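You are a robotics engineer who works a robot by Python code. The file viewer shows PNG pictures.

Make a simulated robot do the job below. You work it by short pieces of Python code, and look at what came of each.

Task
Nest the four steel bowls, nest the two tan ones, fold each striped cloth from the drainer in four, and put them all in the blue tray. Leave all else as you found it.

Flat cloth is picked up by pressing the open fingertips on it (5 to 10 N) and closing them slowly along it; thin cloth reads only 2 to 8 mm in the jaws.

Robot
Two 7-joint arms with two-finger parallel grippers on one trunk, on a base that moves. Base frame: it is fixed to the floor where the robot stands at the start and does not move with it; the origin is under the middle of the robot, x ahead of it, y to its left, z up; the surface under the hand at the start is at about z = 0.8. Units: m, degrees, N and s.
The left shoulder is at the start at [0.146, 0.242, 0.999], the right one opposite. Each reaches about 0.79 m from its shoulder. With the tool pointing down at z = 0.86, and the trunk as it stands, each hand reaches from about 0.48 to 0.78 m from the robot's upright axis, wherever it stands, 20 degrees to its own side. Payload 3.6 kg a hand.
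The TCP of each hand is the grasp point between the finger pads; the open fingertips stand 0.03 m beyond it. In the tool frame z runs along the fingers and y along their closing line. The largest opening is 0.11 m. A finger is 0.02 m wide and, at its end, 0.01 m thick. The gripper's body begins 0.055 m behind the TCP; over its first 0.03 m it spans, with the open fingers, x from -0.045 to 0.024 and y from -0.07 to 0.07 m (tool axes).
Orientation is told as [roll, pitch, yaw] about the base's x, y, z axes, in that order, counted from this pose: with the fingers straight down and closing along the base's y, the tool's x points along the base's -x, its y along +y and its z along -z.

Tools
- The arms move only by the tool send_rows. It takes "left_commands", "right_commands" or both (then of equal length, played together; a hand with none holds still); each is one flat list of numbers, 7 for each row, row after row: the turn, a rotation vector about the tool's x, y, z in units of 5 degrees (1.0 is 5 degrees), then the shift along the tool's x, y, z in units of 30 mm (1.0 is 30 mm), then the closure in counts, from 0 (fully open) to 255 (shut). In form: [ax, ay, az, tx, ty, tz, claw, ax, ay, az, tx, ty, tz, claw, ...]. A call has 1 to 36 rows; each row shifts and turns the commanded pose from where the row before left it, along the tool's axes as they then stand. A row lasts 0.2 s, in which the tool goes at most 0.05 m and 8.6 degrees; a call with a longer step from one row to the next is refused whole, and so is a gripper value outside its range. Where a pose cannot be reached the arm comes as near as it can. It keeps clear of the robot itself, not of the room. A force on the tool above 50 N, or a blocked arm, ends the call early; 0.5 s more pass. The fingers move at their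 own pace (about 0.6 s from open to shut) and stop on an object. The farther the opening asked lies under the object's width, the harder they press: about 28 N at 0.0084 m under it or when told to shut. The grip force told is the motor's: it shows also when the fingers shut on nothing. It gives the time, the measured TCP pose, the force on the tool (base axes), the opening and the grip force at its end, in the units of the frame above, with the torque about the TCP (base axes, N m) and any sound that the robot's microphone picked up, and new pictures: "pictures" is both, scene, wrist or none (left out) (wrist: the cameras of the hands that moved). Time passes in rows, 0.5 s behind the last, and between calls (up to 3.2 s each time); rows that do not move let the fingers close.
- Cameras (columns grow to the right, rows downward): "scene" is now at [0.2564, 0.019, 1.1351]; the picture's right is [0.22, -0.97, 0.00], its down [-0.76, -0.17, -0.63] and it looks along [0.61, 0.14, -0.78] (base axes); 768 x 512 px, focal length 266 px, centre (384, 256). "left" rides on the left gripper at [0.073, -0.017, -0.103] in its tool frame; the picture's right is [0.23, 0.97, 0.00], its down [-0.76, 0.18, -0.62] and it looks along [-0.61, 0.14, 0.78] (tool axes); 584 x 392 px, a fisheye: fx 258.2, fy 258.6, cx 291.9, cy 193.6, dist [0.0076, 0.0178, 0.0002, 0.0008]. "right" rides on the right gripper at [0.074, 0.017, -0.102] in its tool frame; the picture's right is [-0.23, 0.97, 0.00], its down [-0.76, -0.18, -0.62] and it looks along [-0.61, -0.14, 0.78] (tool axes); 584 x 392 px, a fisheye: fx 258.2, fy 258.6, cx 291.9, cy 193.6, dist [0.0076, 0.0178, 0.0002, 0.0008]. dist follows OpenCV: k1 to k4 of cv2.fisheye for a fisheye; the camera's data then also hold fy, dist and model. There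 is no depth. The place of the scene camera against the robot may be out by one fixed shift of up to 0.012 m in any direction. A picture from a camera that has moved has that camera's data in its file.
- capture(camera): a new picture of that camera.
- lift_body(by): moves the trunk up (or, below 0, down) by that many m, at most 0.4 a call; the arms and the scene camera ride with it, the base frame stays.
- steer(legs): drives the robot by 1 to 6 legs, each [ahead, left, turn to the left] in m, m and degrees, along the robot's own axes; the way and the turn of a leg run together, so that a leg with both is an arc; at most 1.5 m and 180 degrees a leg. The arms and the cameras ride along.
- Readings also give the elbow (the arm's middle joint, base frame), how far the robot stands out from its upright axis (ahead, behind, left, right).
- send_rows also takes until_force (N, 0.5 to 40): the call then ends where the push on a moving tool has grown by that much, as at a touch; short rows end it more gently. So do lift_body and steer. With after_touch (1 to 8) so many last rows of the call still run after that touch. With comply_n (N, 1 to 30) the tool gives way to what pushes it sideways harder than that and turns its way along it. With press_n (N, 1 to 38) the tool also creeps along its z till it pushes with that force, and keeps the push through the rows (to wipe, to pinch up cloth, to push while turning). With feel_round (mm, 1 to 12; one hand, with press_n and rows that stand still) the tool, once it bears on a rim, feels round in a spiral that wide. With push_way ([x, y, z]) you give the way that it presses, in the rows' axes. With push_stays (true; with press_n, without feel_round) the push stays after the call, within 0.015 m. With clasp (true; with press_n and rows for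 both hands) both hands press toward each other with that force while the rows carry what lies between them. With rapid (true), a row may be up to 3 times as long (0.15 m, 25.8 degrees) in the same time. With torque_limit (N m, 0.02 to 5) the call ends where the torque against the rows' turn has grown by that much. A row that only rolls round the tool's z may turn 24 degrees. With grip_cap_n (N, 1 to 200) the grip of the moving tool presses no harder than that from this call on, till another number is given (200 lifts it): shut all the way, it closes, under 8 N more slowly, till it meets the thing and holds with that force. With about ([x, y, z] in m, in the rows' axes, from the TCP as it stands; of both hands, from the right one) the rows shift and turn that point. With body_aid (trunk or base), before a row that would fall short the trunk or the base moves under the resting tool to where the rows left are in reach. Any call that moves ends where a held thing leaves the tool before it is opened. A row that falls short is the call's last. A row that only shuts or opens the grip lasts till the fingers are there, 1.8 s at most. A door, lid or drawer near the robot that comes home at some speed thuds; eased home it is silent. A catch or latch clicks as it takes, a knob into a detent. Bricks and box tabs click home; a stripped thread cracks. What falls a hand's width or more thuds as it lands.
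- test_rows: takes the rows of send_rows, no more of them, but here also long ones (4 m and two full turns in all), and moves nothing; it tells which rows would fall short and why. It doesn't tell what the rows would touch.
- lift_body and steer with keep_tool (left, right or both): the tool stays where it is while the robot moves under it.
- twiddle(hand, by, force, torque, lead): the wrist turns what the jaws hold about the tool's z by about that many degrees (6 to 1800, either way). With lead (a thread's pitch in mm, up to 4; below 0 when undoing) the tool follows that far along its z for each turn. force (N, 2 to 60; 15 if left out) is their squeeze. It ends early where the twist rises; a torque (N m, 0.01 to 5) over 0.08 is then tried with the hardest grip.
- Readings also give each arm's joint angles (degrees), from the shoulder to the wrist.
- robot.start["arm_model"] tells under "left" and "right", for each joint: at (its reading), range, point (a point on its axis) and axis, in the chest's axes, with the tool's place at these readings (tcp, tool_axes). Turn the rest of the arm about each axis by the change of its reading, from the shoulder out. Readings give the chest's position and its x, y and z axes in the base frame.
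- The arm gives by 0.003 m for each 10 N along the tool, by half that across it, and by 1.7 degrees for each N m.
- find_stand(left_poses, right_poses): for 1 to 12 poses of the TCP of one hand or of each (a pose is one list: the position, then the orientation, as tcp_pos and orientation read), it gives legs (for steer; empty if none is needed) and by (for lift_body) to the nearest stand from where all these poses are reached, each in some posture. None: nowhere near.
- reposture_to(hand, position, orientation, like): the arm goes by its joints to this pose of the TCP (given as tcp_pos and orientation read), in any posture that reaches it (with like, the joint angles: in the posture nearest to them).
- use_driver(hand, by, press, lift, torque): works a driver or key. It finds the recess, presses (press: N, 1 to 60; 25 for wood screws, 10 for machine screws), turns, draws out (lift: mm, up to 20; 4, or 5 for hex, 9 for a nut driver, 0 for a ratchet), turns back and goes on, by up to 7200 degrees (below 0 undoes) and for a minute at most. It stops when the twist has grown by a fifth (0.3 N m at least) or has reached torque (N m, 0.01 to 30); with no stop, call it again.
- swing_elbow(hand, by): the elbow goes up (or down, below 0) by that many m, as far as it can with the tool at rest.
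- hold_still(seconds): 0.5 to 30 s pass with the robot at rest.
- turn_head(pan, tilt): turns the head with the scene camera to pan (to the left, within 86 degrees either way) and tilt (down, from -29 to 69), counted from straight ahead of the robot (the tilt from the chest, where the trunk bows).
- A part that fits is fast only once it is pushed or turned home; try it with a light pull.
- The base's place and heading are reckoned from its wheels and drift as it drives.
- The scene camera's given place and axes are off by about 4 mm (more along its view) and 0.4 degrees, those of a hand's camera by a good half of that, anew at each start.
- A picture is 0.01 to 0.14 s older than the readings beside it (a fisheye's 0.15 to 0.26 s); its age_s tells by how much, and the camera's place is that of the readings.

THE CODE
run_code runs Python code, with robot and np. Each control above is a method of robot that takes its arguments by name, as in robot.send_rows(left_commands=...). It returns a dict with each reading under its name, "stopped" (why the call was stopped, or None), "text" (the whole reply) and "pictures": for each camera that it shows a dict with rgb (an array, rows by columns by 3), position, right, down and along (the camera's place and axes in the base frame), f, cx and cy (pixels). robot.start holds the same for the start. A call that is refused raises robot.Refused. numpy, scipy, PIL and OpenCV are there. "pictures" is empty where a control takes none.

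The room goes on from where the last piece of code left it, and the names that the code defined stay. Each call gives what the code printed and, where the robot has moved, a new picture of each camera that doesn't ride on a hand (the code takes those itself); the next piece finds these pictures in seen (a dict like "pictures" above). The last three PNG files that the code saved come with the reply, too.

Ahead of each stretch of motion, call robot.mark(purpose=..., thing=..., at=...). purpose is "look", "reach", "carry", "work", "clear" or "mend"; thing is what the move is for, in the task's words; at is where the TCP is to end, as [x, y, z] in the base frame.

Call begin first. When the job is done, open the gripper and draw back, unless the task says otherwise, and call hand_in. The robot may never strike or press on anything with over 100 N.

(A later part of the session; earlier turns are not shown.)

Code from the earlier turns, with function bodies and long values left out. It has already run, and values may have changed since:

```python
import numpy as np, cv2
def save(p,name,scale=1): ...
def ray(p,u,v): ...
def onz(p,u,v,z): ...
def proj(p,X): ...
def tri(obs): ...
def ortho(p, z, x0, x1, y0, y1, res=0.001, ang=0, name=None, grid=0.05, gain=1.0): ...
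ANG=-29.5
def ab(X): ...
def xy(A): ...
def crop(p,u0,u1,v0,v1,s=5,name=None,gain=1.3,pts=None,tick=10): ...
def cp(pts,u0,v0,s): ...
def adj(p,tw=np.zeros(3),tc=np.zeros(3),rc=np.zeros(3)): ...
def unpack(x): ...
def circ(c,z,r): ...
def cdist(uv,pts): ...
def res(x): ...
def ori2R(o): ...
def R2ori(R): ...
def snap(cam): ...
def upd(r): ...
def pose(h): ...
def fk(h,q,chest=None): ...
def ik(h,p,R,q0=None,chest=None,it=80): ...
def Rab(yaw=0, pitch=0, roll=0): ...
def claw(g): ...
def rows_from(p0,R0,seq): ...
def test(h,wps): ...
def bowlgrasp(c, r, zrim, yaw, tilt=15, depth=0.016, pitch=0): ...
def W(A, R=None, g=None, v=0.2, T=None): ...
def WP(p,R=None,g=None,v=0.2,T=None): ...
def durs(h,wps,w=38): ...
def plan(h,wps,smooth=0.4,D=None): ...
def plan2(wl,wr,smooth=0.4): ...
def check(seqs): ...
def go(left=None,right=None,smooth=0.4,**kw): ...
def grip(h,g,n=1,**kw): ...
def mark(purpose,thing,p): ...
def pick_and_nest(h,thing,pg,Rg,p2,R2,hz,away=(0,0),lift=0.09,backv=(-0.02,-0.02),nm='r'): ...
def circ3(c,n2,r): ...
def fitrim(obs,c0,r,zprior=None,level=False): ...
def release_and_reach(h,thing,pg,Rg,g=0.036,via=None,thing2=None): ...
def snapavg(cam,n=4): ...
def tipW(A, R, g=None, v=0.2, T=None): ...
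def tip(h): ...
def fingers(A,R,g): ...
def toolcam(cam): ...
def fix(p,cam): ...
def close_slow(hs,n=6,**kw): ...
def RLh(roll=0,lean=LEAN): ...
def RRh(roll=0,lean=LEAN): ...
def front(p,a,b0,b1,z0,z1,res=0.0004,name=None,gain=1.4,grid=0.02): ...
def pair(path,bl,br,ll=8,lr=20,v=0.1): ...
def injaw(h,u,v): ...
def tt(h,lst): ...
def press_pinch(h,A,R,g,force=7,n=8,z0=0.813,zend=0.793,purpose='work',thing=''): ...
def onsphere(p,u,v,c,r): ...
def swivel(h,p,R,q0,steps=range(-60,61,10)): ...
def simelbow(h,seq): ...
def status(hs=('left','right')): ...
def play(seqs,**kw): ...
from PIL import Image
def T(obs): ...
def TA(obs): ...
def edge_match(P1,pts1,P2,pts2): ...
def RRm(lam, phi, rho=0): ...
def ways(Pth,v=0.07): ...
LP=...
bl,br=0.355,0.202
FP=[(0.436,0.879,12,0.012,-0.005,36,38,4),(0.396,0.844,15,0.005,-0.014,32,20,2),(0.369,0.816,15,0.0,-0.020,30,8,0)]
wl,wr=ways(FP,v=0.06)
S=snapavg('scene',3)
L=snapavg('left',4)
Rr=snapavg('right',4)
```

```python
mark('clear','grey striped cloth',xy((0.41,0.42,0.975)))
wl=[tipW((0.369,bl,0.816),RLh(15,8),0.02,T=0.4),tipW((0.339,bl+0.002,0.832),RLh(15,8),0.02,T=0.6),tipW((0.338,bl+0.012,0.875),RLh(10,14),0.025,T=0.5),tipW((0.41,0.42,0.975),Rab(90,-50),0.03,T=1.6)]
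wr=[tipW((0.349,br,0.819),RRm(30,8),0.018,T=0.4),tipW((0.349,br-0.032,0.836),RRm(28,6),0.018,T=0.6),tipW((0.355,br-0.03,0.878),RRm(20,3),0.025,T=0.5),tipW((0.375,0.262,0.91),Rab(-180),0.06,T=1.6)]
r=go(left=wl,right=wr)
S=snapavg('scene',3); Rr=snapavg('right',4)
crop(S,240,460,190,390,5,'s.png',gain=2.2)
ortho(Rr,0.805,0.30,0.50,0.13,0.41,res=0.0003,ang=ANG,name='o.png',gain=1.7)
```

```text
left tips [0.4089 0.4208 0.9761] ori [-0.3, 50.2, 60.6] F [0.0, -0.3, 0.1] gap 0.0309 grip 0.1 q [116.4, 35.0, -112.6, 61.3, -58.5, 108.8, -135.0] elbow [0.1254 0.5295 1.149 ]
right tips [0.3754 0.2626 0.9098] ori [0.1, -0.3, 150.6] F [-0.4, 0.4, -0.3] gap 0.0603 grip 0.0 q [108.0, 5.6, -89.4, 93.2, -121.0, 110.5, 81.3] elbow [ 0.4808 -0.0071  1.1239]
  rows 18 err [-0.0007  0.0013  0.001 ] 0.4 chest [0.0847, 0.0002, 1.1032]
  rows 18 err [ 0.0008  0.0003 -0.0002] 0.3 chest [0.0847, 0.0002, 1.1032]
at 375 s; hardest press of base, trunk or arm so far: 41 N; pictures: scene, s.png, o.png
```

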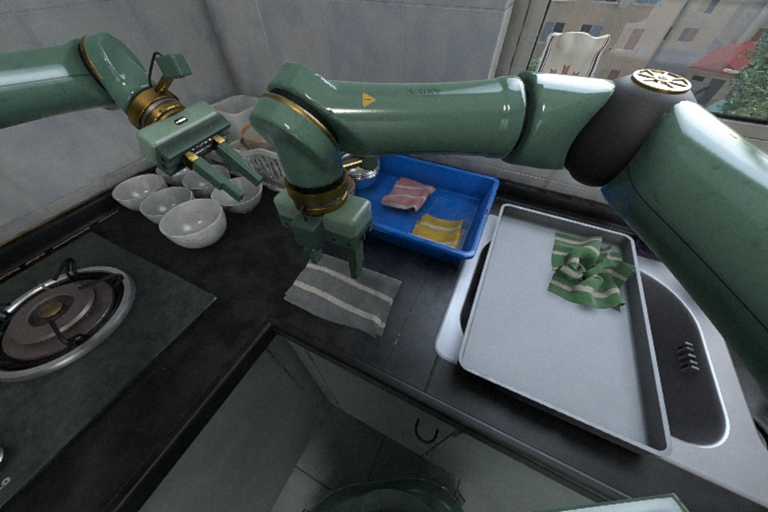

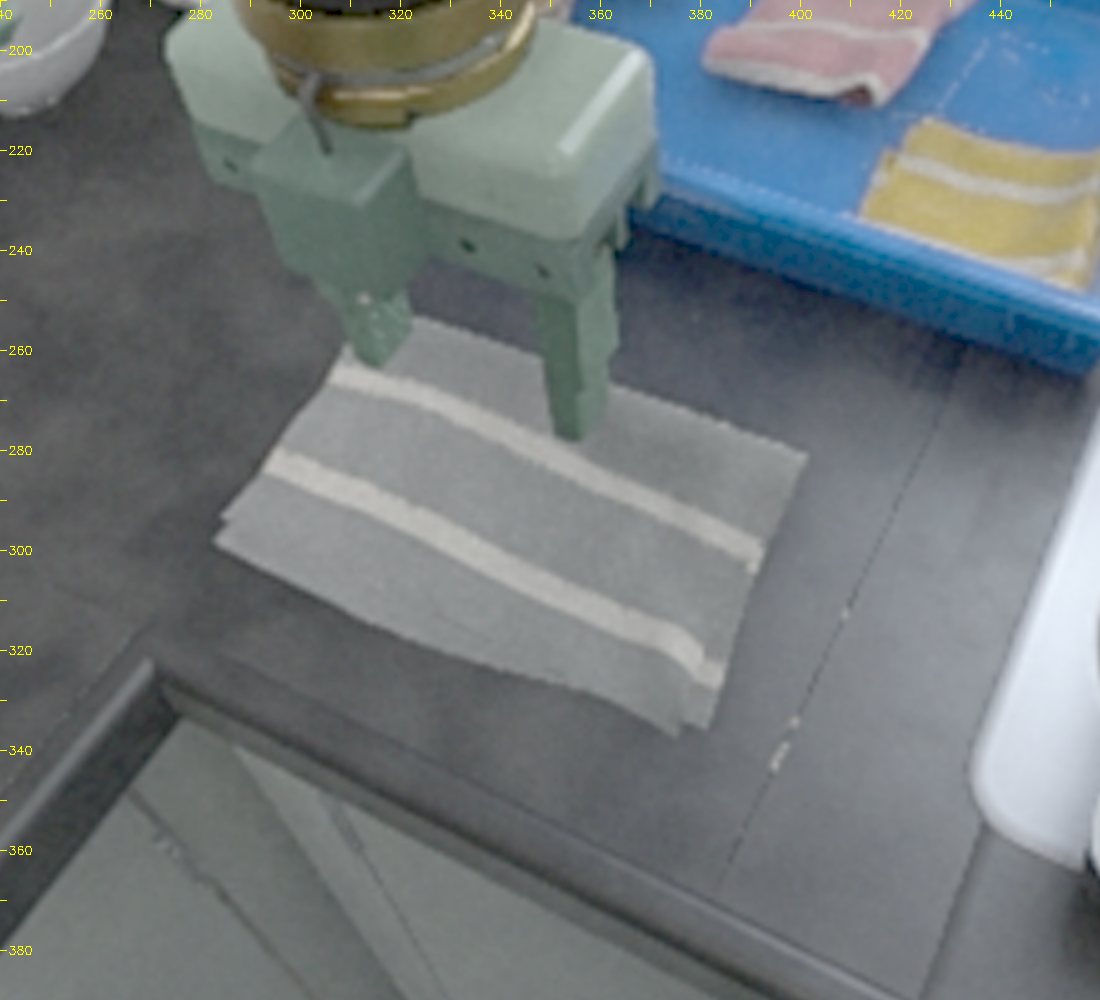

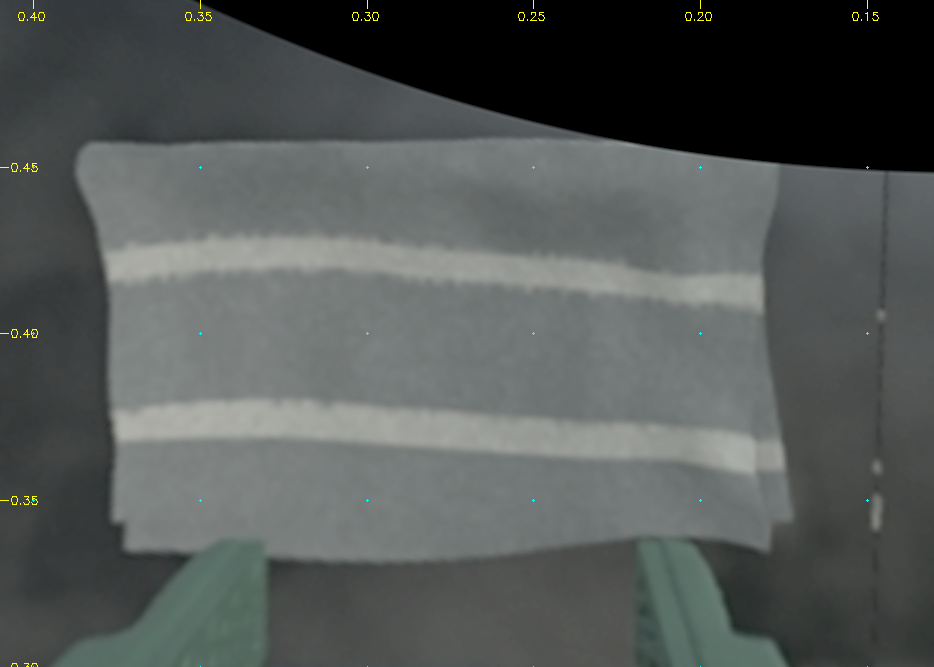

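```python
press_pinch('right',(0.397,0.278),Rab(-180),0.06,force=7,n=8,z0=0.815,zend=0.793,purpose='reach',thing='grey striped cloth')
mark('work','grey striped cloth',xy((0.397,0.278,0.92)))
r=go(right=[tipW((0.397,0.278,0.855),Rab(-180),None,v=0.06),tipW((0.397,0.278,0.92),Rab(-180),None,v=0.08)])
S=snapavg('scene',3); Rr=snapavg('right',3); L=snapavg('left',3)
crop(S,260,420,190,350,6,'s.png',gain=2.2)
crop(Rr,170,410,0,220,4,'r.png',gain=1.8)
crop(L,200,420,0,200,4,'l.png',gain=1.8)
```

```text
STOPPED stopped in row 5 (right hand): the force on the tool changed by as much as was asked; the commanded pose now lies on the row's line, as far along as the tool got
touch at [0.3974 0.278  0.8035] [-0.1, 0.5, 1.1]
None
right tips [0.3966 0.2779 0.8032] ori [-0.1, 0.3, 150.5] F [1.0, 1.6, 8.3] gap 0.0032 grip 28.7 q [97.0, 3.6, -96.0, 85.3, -127.0, 100.1, 81.0] elbow [0.4746 0.0019 1.0611]
[0.3966 0.2779 0.8032]
right tips [0.3973 0.2785 0.9172] ori [0.3, -0.2, 150.6] F [-0.5, 0.5, -0.5] gap 0.0032 grip 28.3 q [109.8, 3.9, -90.6, 85.9, -119.0, 110.1, 75.8] elbow [0.4756 0.0001 1.133 ]
  rows 11 err [ 0.0007  0.0003 -0.0028] 0.4 chest [0.0847, 0.0003, 1.1032]
at 386 s; hardest press of base, trunk or arm so far: 41 N; pictures: scene, s.png, r.png, l.png
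```

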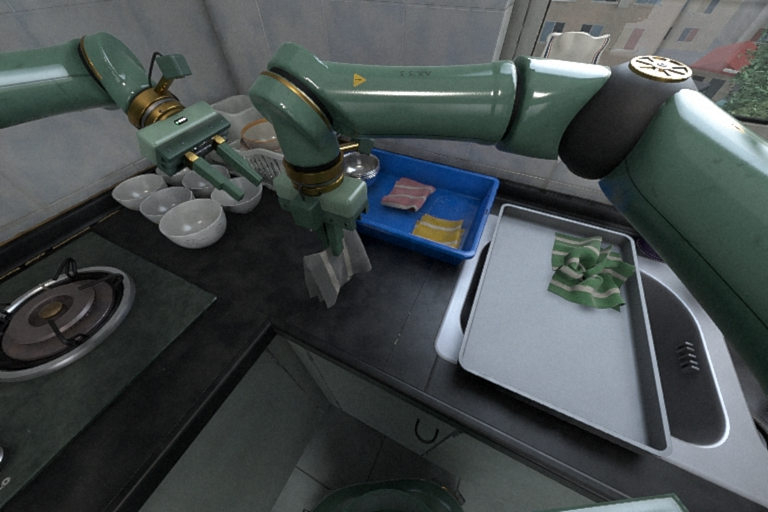

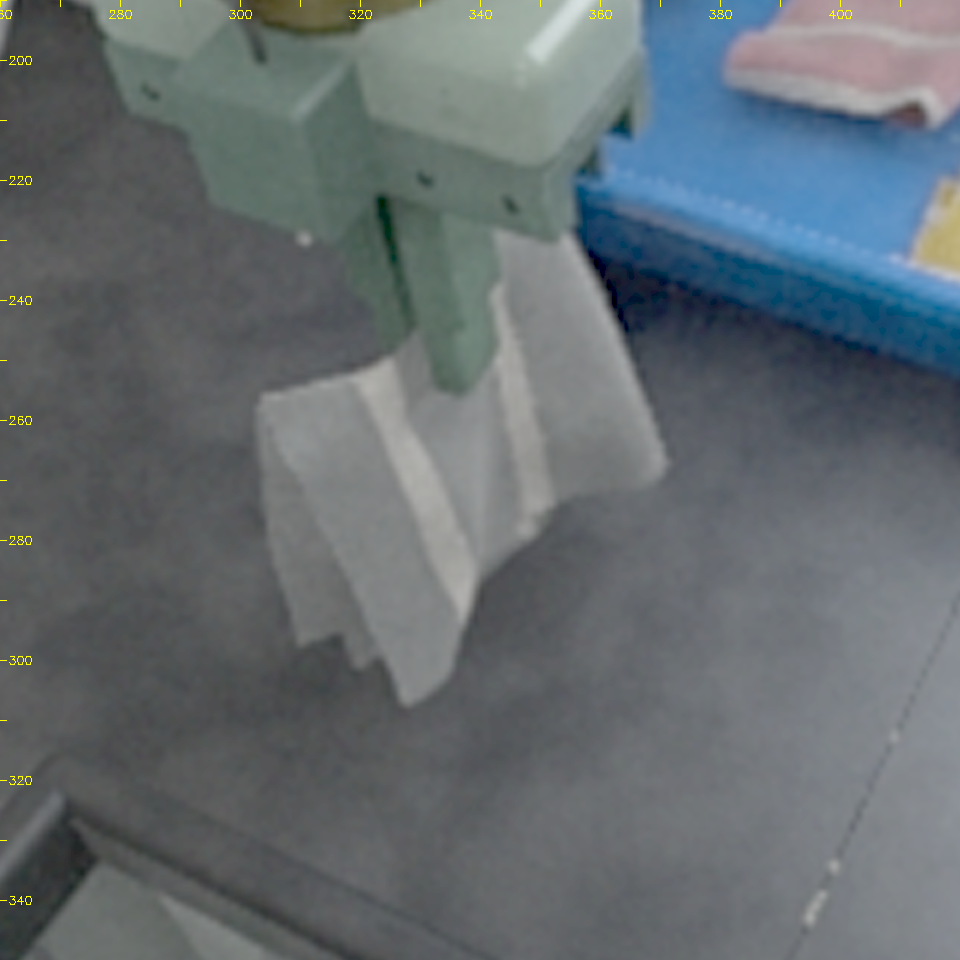

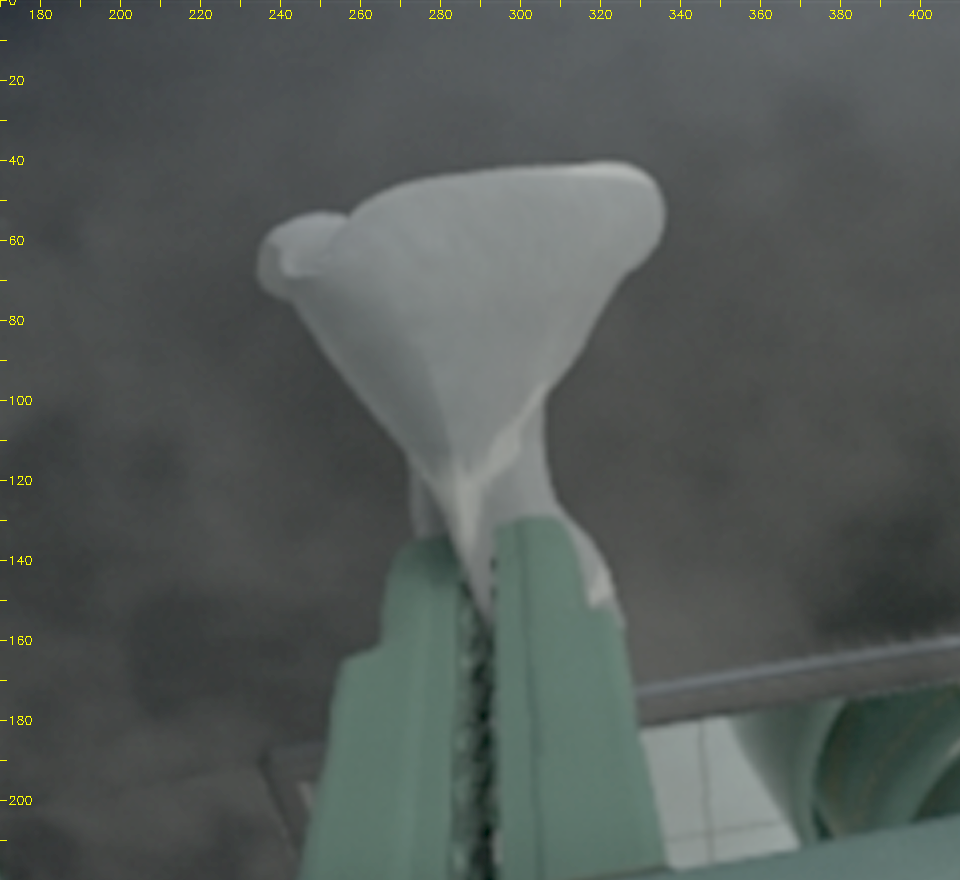

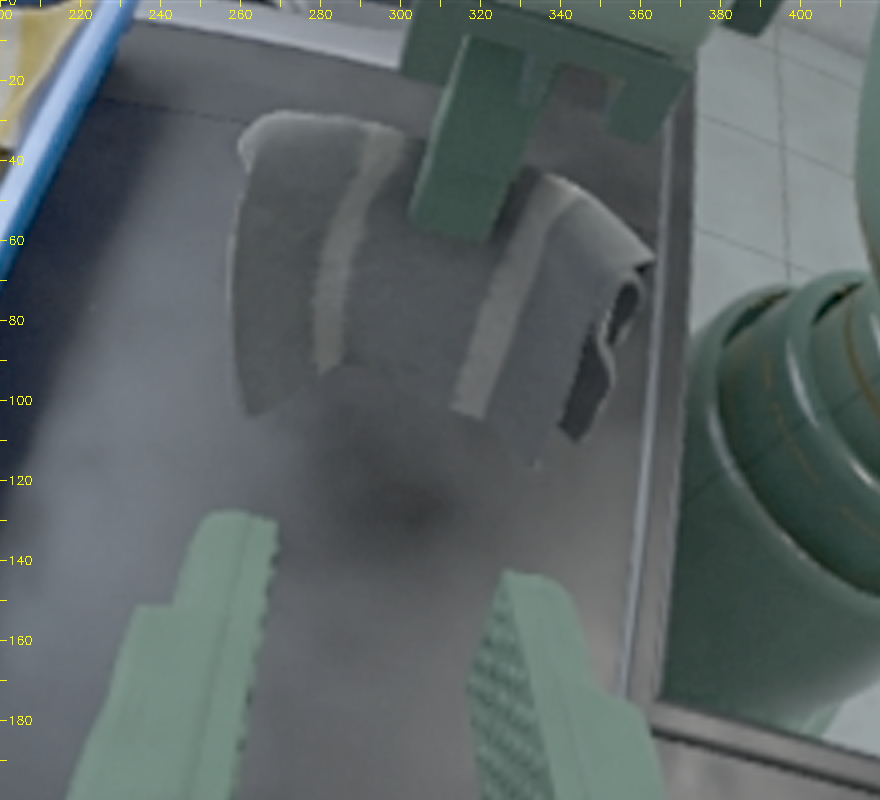

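```python
print(tt('right',[((0.43,0.26,0.97),Rab(-168)),((0.60,0.19,0.975),Rab(-122,0,18)),((0.73,0.157,0.95),Rab(-93,0,42)),((0.762,0.155,0.91),Rab(-90,0,52)),((0.73,0.155,0.86),Rab(-90,0,48)),((0.695,0.155,0.824),Rab(-90,0,35))]))
mark('carry','grey striped cloth',xy((0.695,0.155,0.824)))
r=go(right=[tipW((0.425,0.263,0.968),Rab(-170),None,T=0.9),tipW((0.60,0.19,0.975),Rab(-125,0,18),None,T=1.6),tipW((0.73,0.157,0.95),Rab(-94,0,42),None,T=1.4),tipW((0.760,0.155,0.912),Rab(-90,0,52),None,T=0.9)])
```

```text
every row is in reach
right tips [0.7596 0.1544 0.9111] ori [52.2, -0.1, -119.4] F [0.0, 0.5, 0.1] gap 0.0032 grip 28.1 q [118.9, 22.4, -125.3, 81.6, -149.7, 78.8, -7.3] elbow [ 0.5098 -0.1009  1.1619]
  rows 26 err [-0.0007 -0.0003 -0.001 ] 0.2 chest [0.0847, 0.0002, 1.1032]
at 391 s; hardest press of base, trunk or arm so far: 41 N; pictures: scene
```

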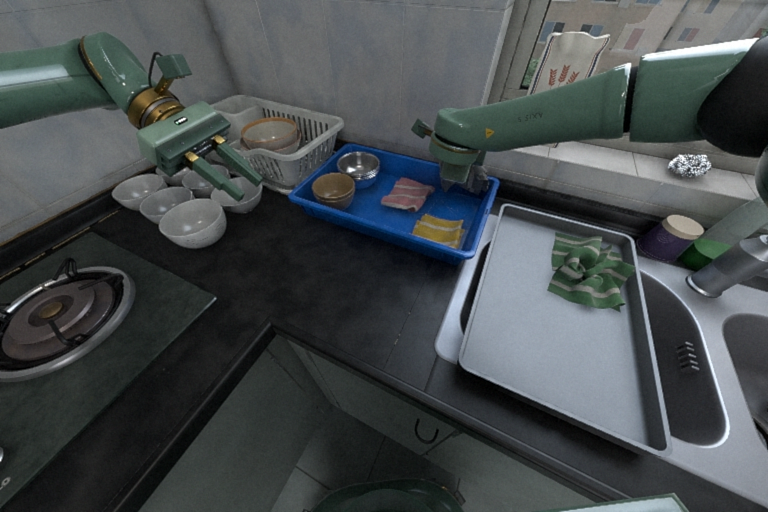

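```python
S=snapavg('scene',4); Rr=snapavg('right',4); L=snapavg('left',4)
crop(S,410,520,130,240,9,'s.png',gain=2.0)
crop(Rr,150,370,0,220,5,'r.png',gain=2.4)
crop(L,70,170,0,70,10,'l.png',gain=2.4)
```

```text
at 391 s; hardest press of base, trunk or arm so far: 41 N; pictures: s.png, r.png, l.png
```

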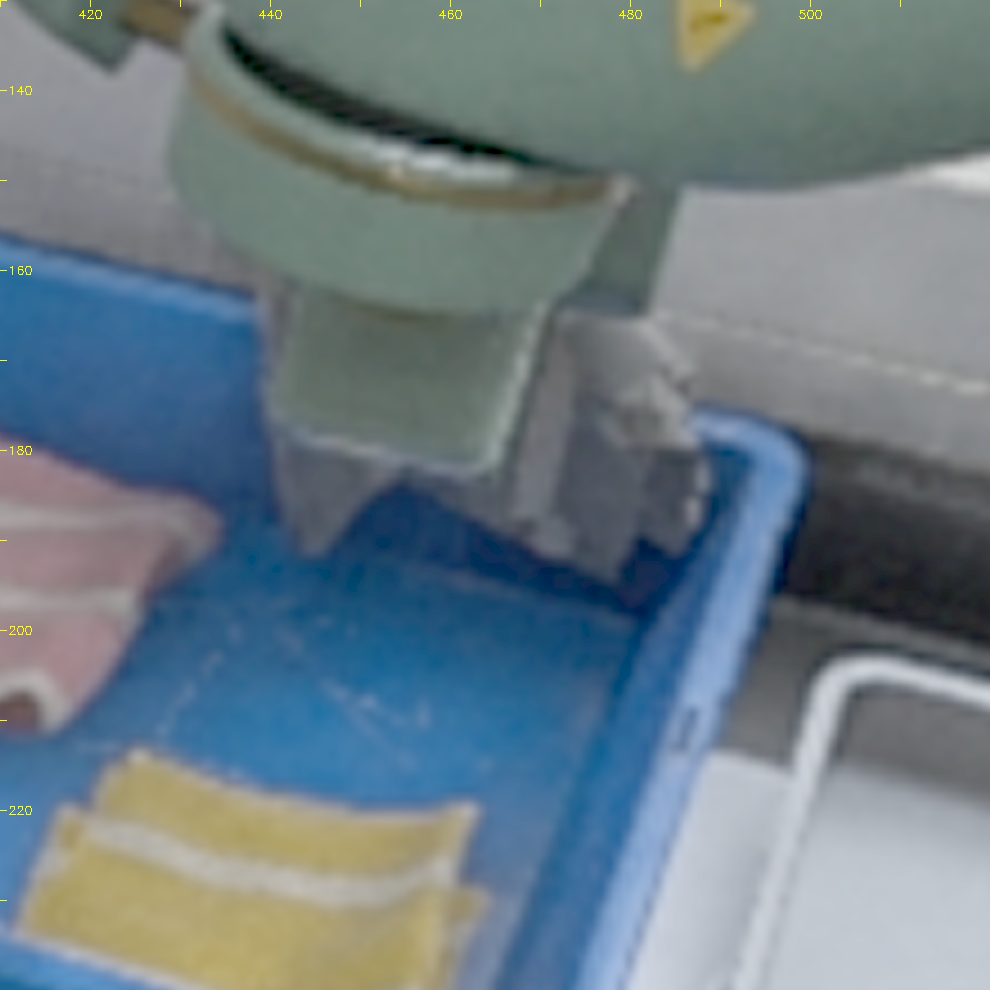

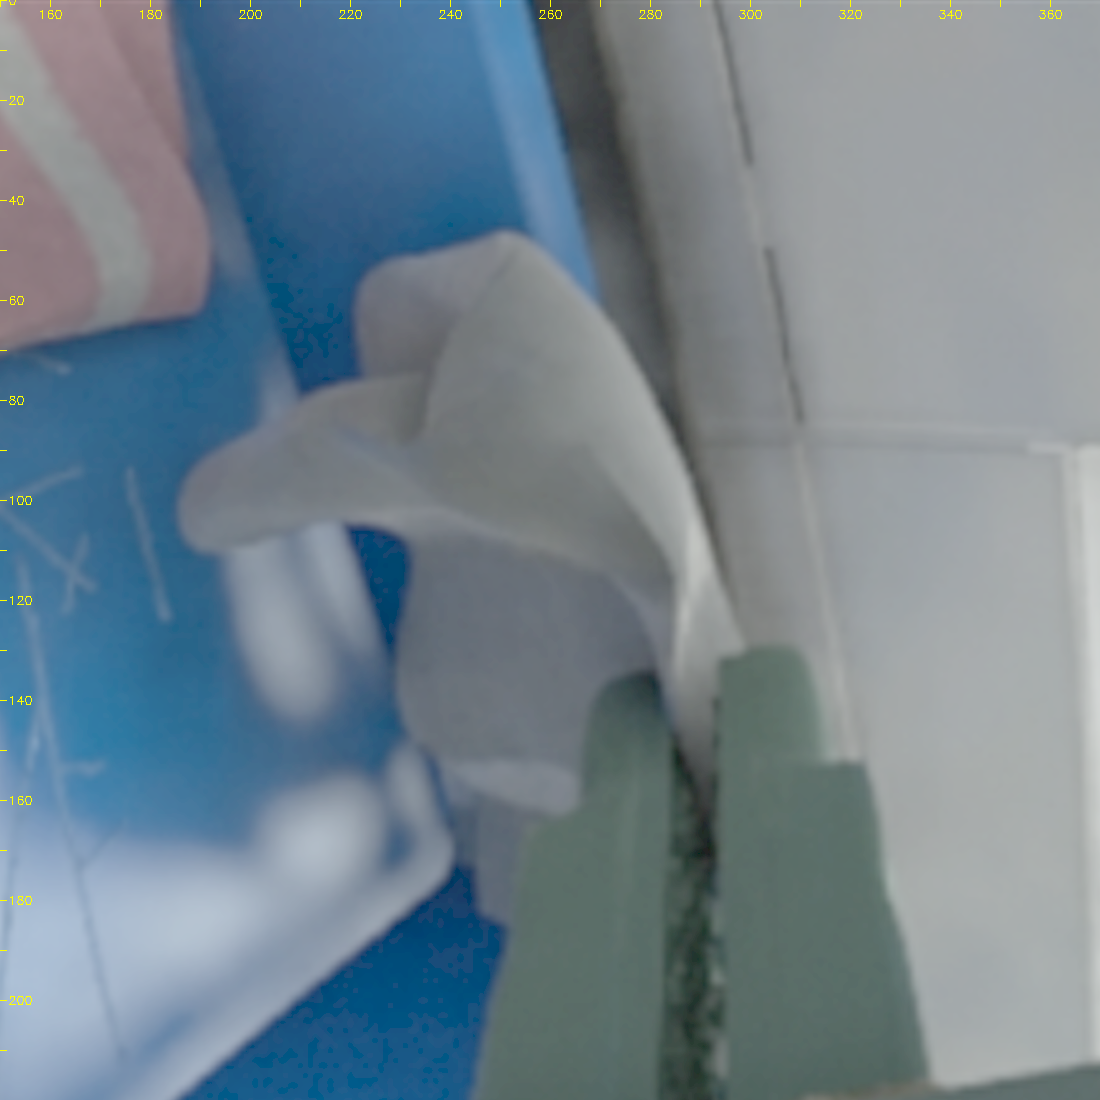

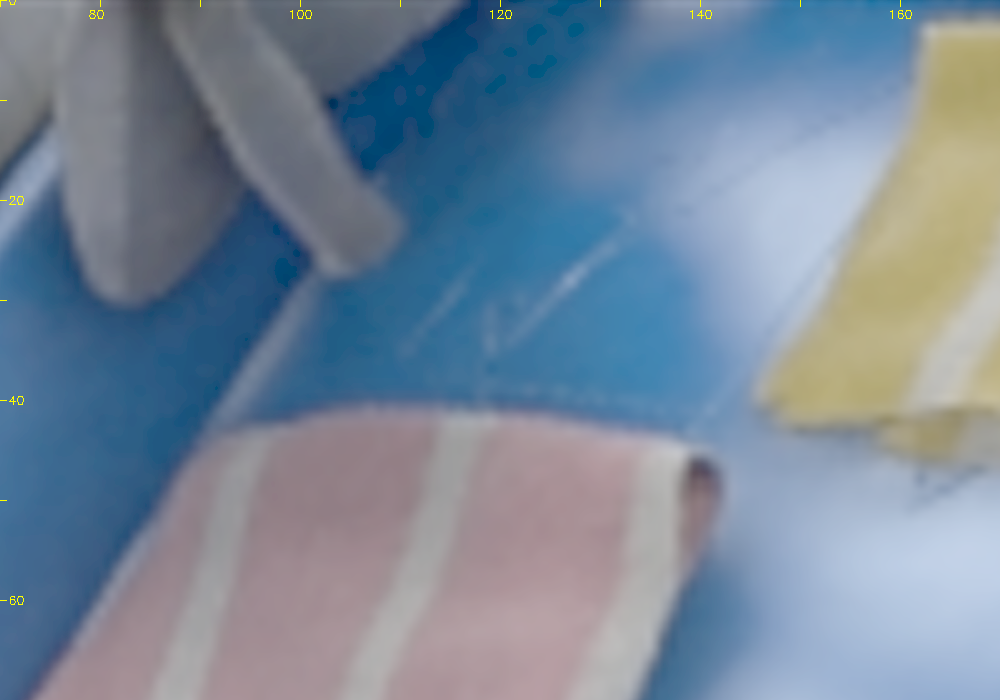

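```python
print('lead');TA([(S,445,191.5),(Rr,187,106),(L,108,25)]);TA([(S,445,191.5),(Rr,187,106)])
print('trail');TA([(Rr,222,60),(L,83,30)])
print('right corners');TA([(S,478,194),(Rr,246,183)])
print('spine end', onsphere(Rr,251,47,tip('right'),0.062))
```

```text
lead
[0.7493 0.1819 0.8188] [[-0.9, 1.4], [-1.6, 4.7], [-3.4, -0.7]]
[0.753  0.1828 0.8194] [[-0.8, 0.3], [2.1, 1.5]]
trail
[0.7844 0.2057 0.8304] [[-4.4, 4.5], [-2.8, 0.1]]
right corners
[0.7681 0.1    0.8291] [[0.8, -0.7], [-2.6, -0.8]]
spine end [0.7569 0.2158 0.903 ]
at 391 s; hardest press of base, trunk or arm so far: 41 N; pictures: none, as the robot has not moved
```

```python
mark('carry','grey striped cloth',xy((0.682,0.155,0.826)))
r=go(right=[tipW((0.775,0.156,0.897),Rab(-90,0,53),None,T=0.6),tipW((0.745,0.156,0.887),Rab(-90,0,53),None,T=0.8),tipW((0.716,0.156,0.866),Rab(-90,0,47),None,T=0.8)])
S=snapavg('scene',3); Rr=snapavg('right',4); L=snapavg('left',4)
crop(Rr,150,370,0,220,5,'r.png',gain=2.4)
crop(L,70,170,0,70,10,'l.png',gain=2.4)
```

```text
right tips [0.7155 0.1562 0.8664] ori [47.0, 0.0, -119.6] F [0.1, 0.1, 0.2] gap 0.0032 grip 27.4 q [116.3, 22.3, -125.1, 87.4, -149.8, 81.5, -3.1] elbow [ 0.512  -0.0989  1.1489]
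  rows 13 err [-0.0003  0.0004  0.0004] 0.1 chest [0.0847, 0.0002, 1.1032]
at 394 s; hardest press of base, trunk or arm so far: 41 N; pictures: scene, r.png, l.png
```

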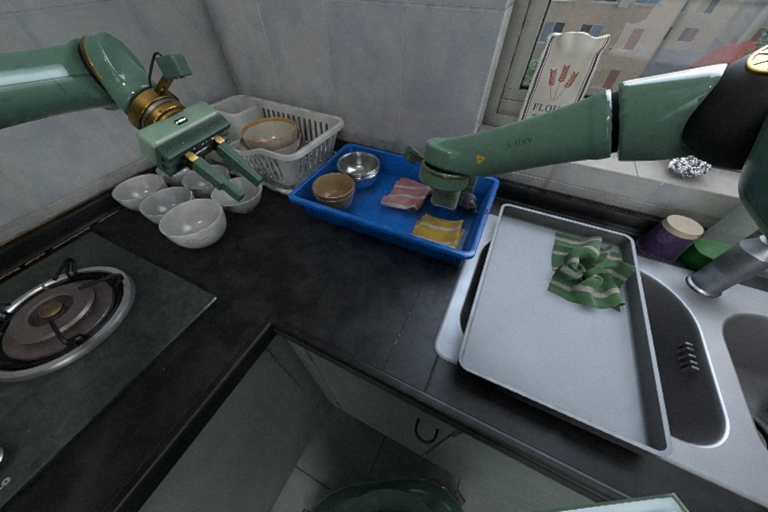

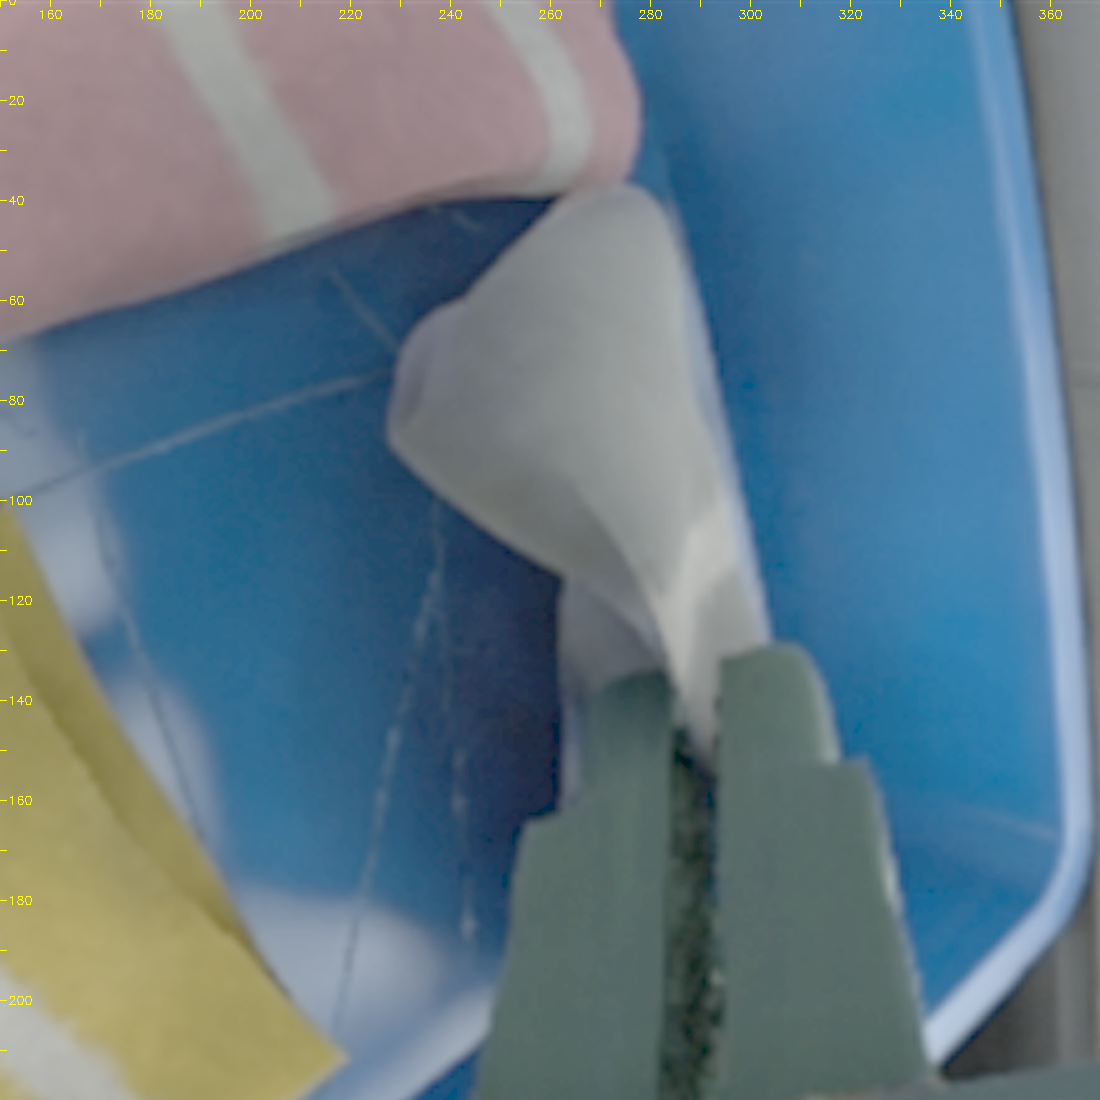

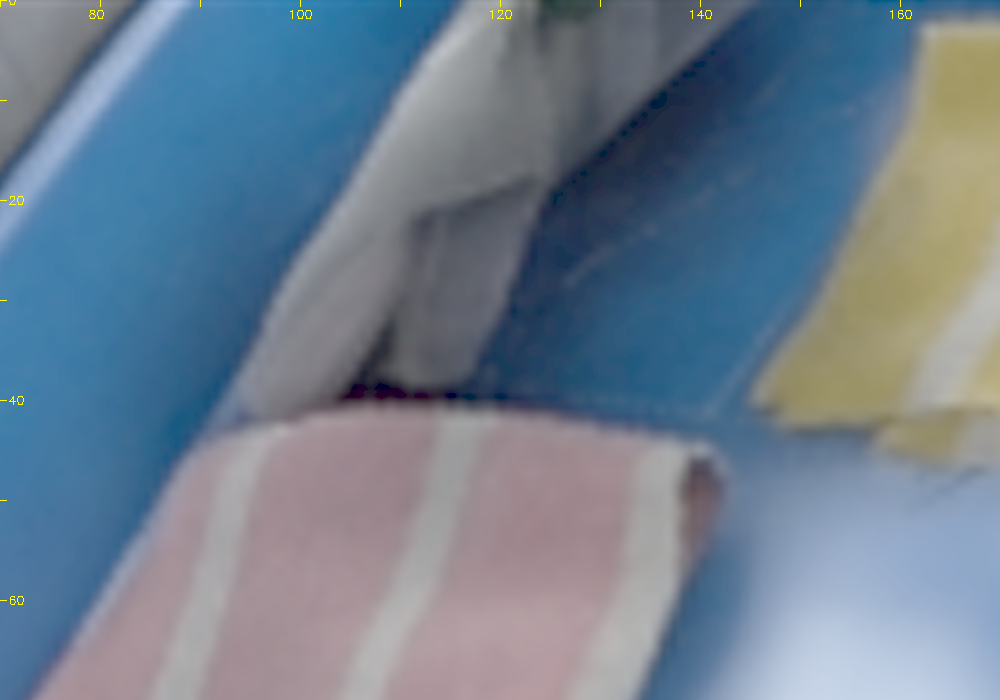

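```python
r=go(right=[tipW((0.69,0.156,0.846),Rab(-90,0,41),None,T=0.6),tipW((0.674,0.156,0.826),Rab(-90,0,35),None,T=0.6)])
S=snapavg('scene',3); Rr=snapavg('right',4); L=snapavg('left',4)
crop(Rr,190,410,0,220,5,'r.png',gain=2.4)
crop(L,70,170,0,70,10,'l.png',gain=2.4)
```

```text
right tips [0.6746 0.1553 0.8259] ori [35.0, 0.0, -119.9] F [-0.3, 0.5, 0.3] gap 0.0032 grip 28.7 q [112.9, 23.5, -121.4, 88.1, -140.5, 80.4, -7.0] elbow [ 0.5153 -0.1028  1.1331]
  rows 8 err [ 0.0002 -0.0008 -0.0001] 0.4 chest [0.0846, 0.0001, 1.1032]
at 396 s; hardest press of base, trunk or arm so far: 41 N; pictures: scene, r.png, l.png
```

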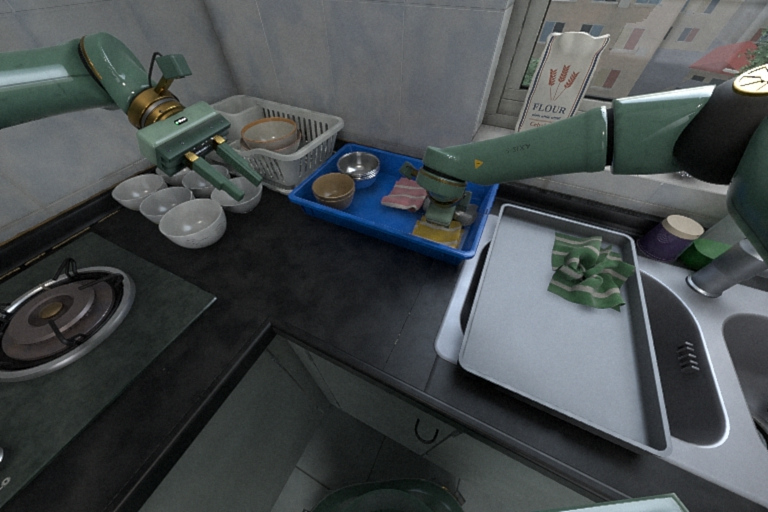

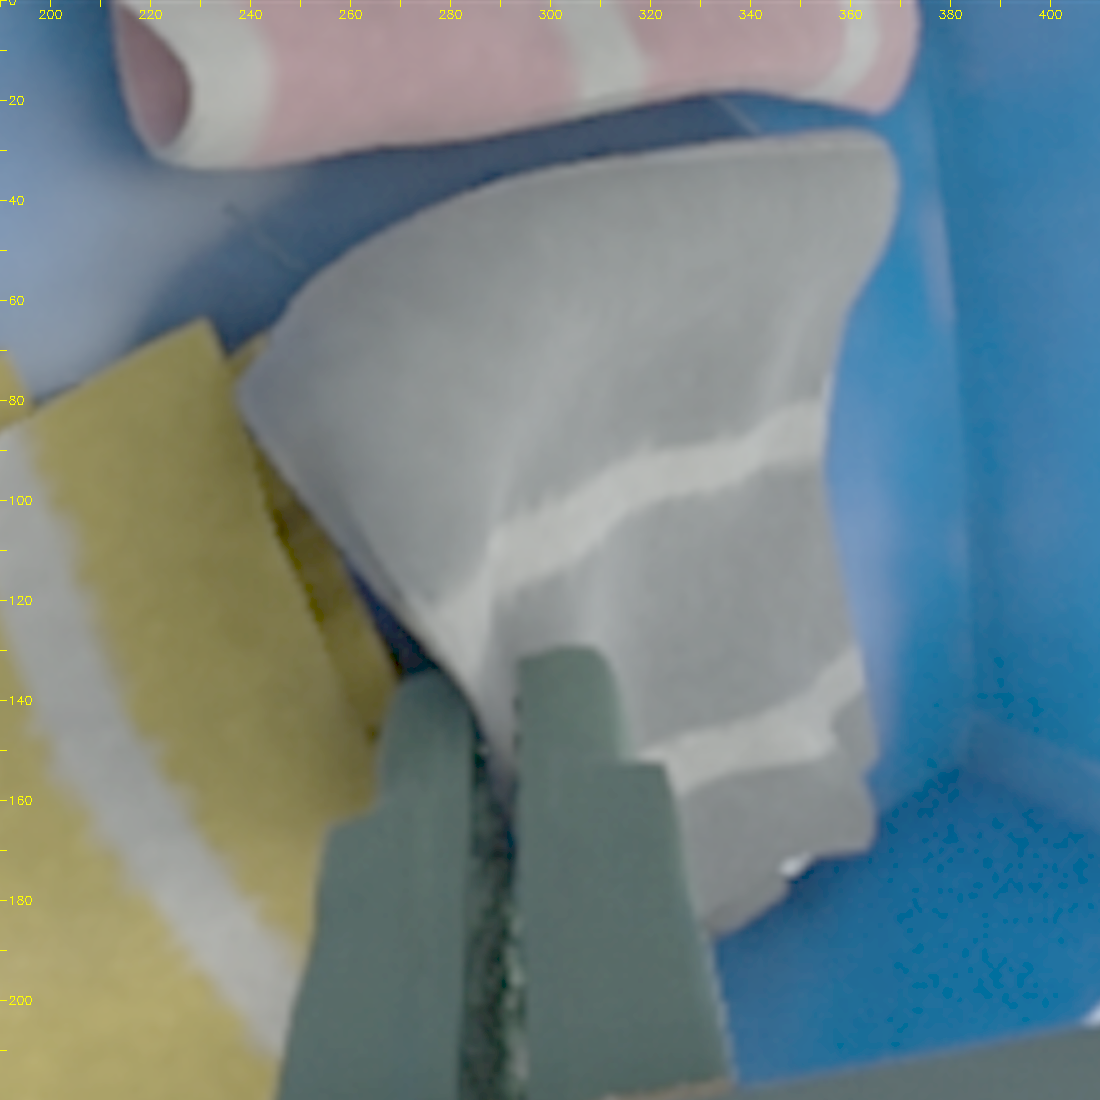

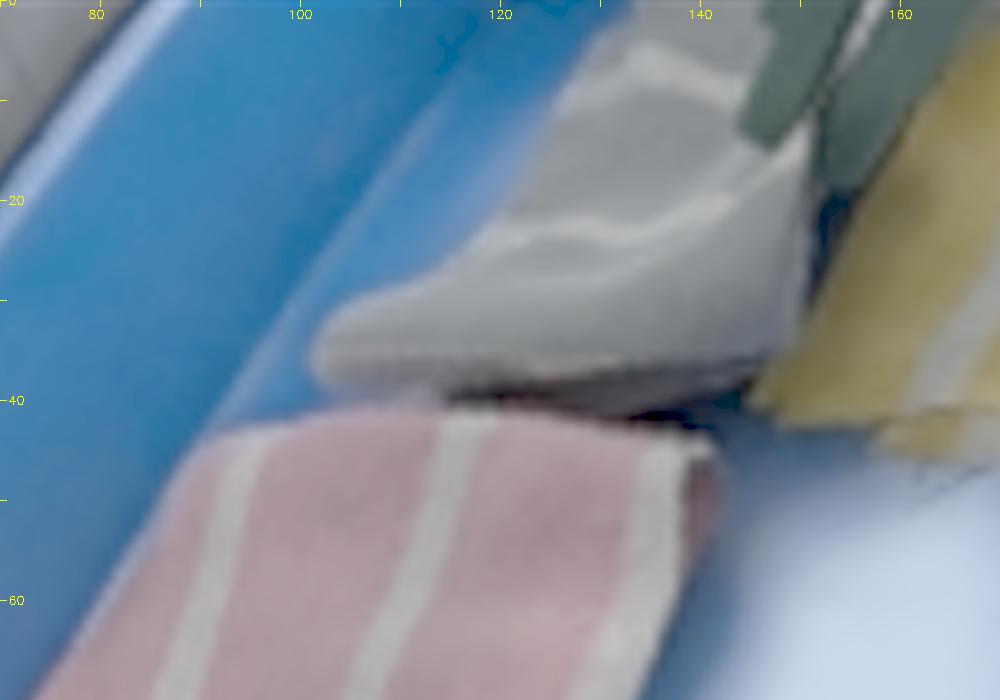

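```python
mark('clear','grey striped cloth',xy((0.66,0.09,0.94)))
r=go(right=[tipW((0.673,0.156,0.829),Rab(-90,0,35),0.016,T=0.5),tipW((0.652,0.156,0.858),Rab(-90,0,33),0.018,T=0.6),tipW((0.665,0.085,0.94),Rab(-92,0,12),0.03,T=1.0)])
S=snapavg('scene',6); Rr=snapavg('right',4); L=snapavg('left',3)
Image.fromarray(Rr['rgb']).resize((1168,784),Image.LANCZOS).save('r.png')
crop(S,380,510,160,260,9,'s.png',gain=2.0)
crop(S,535,650,215,325,10,'s2.png',gain=1.8)
```

```text
right tips [0.6655 0.0852 0.9407] ori [11.9, 0.2, -121.4] F [-0.3, 0.9, -0.1] gap 0.0311 grip 0.1 q [126.3, 36.5, -115.0, 85.1, -110.3, 93.3, -41.3] elbow [ 0.508  -0.179   1.1908]
  rows 13 err [ 0.0006 -0.0002  0.0008] 0.2 chest [0.0847, 0.0002, 1.1032]
at 400 s; hardest press of base, trunk or arm so far: 41 N; pictures: scene, r.png, s.png, s2.png
```

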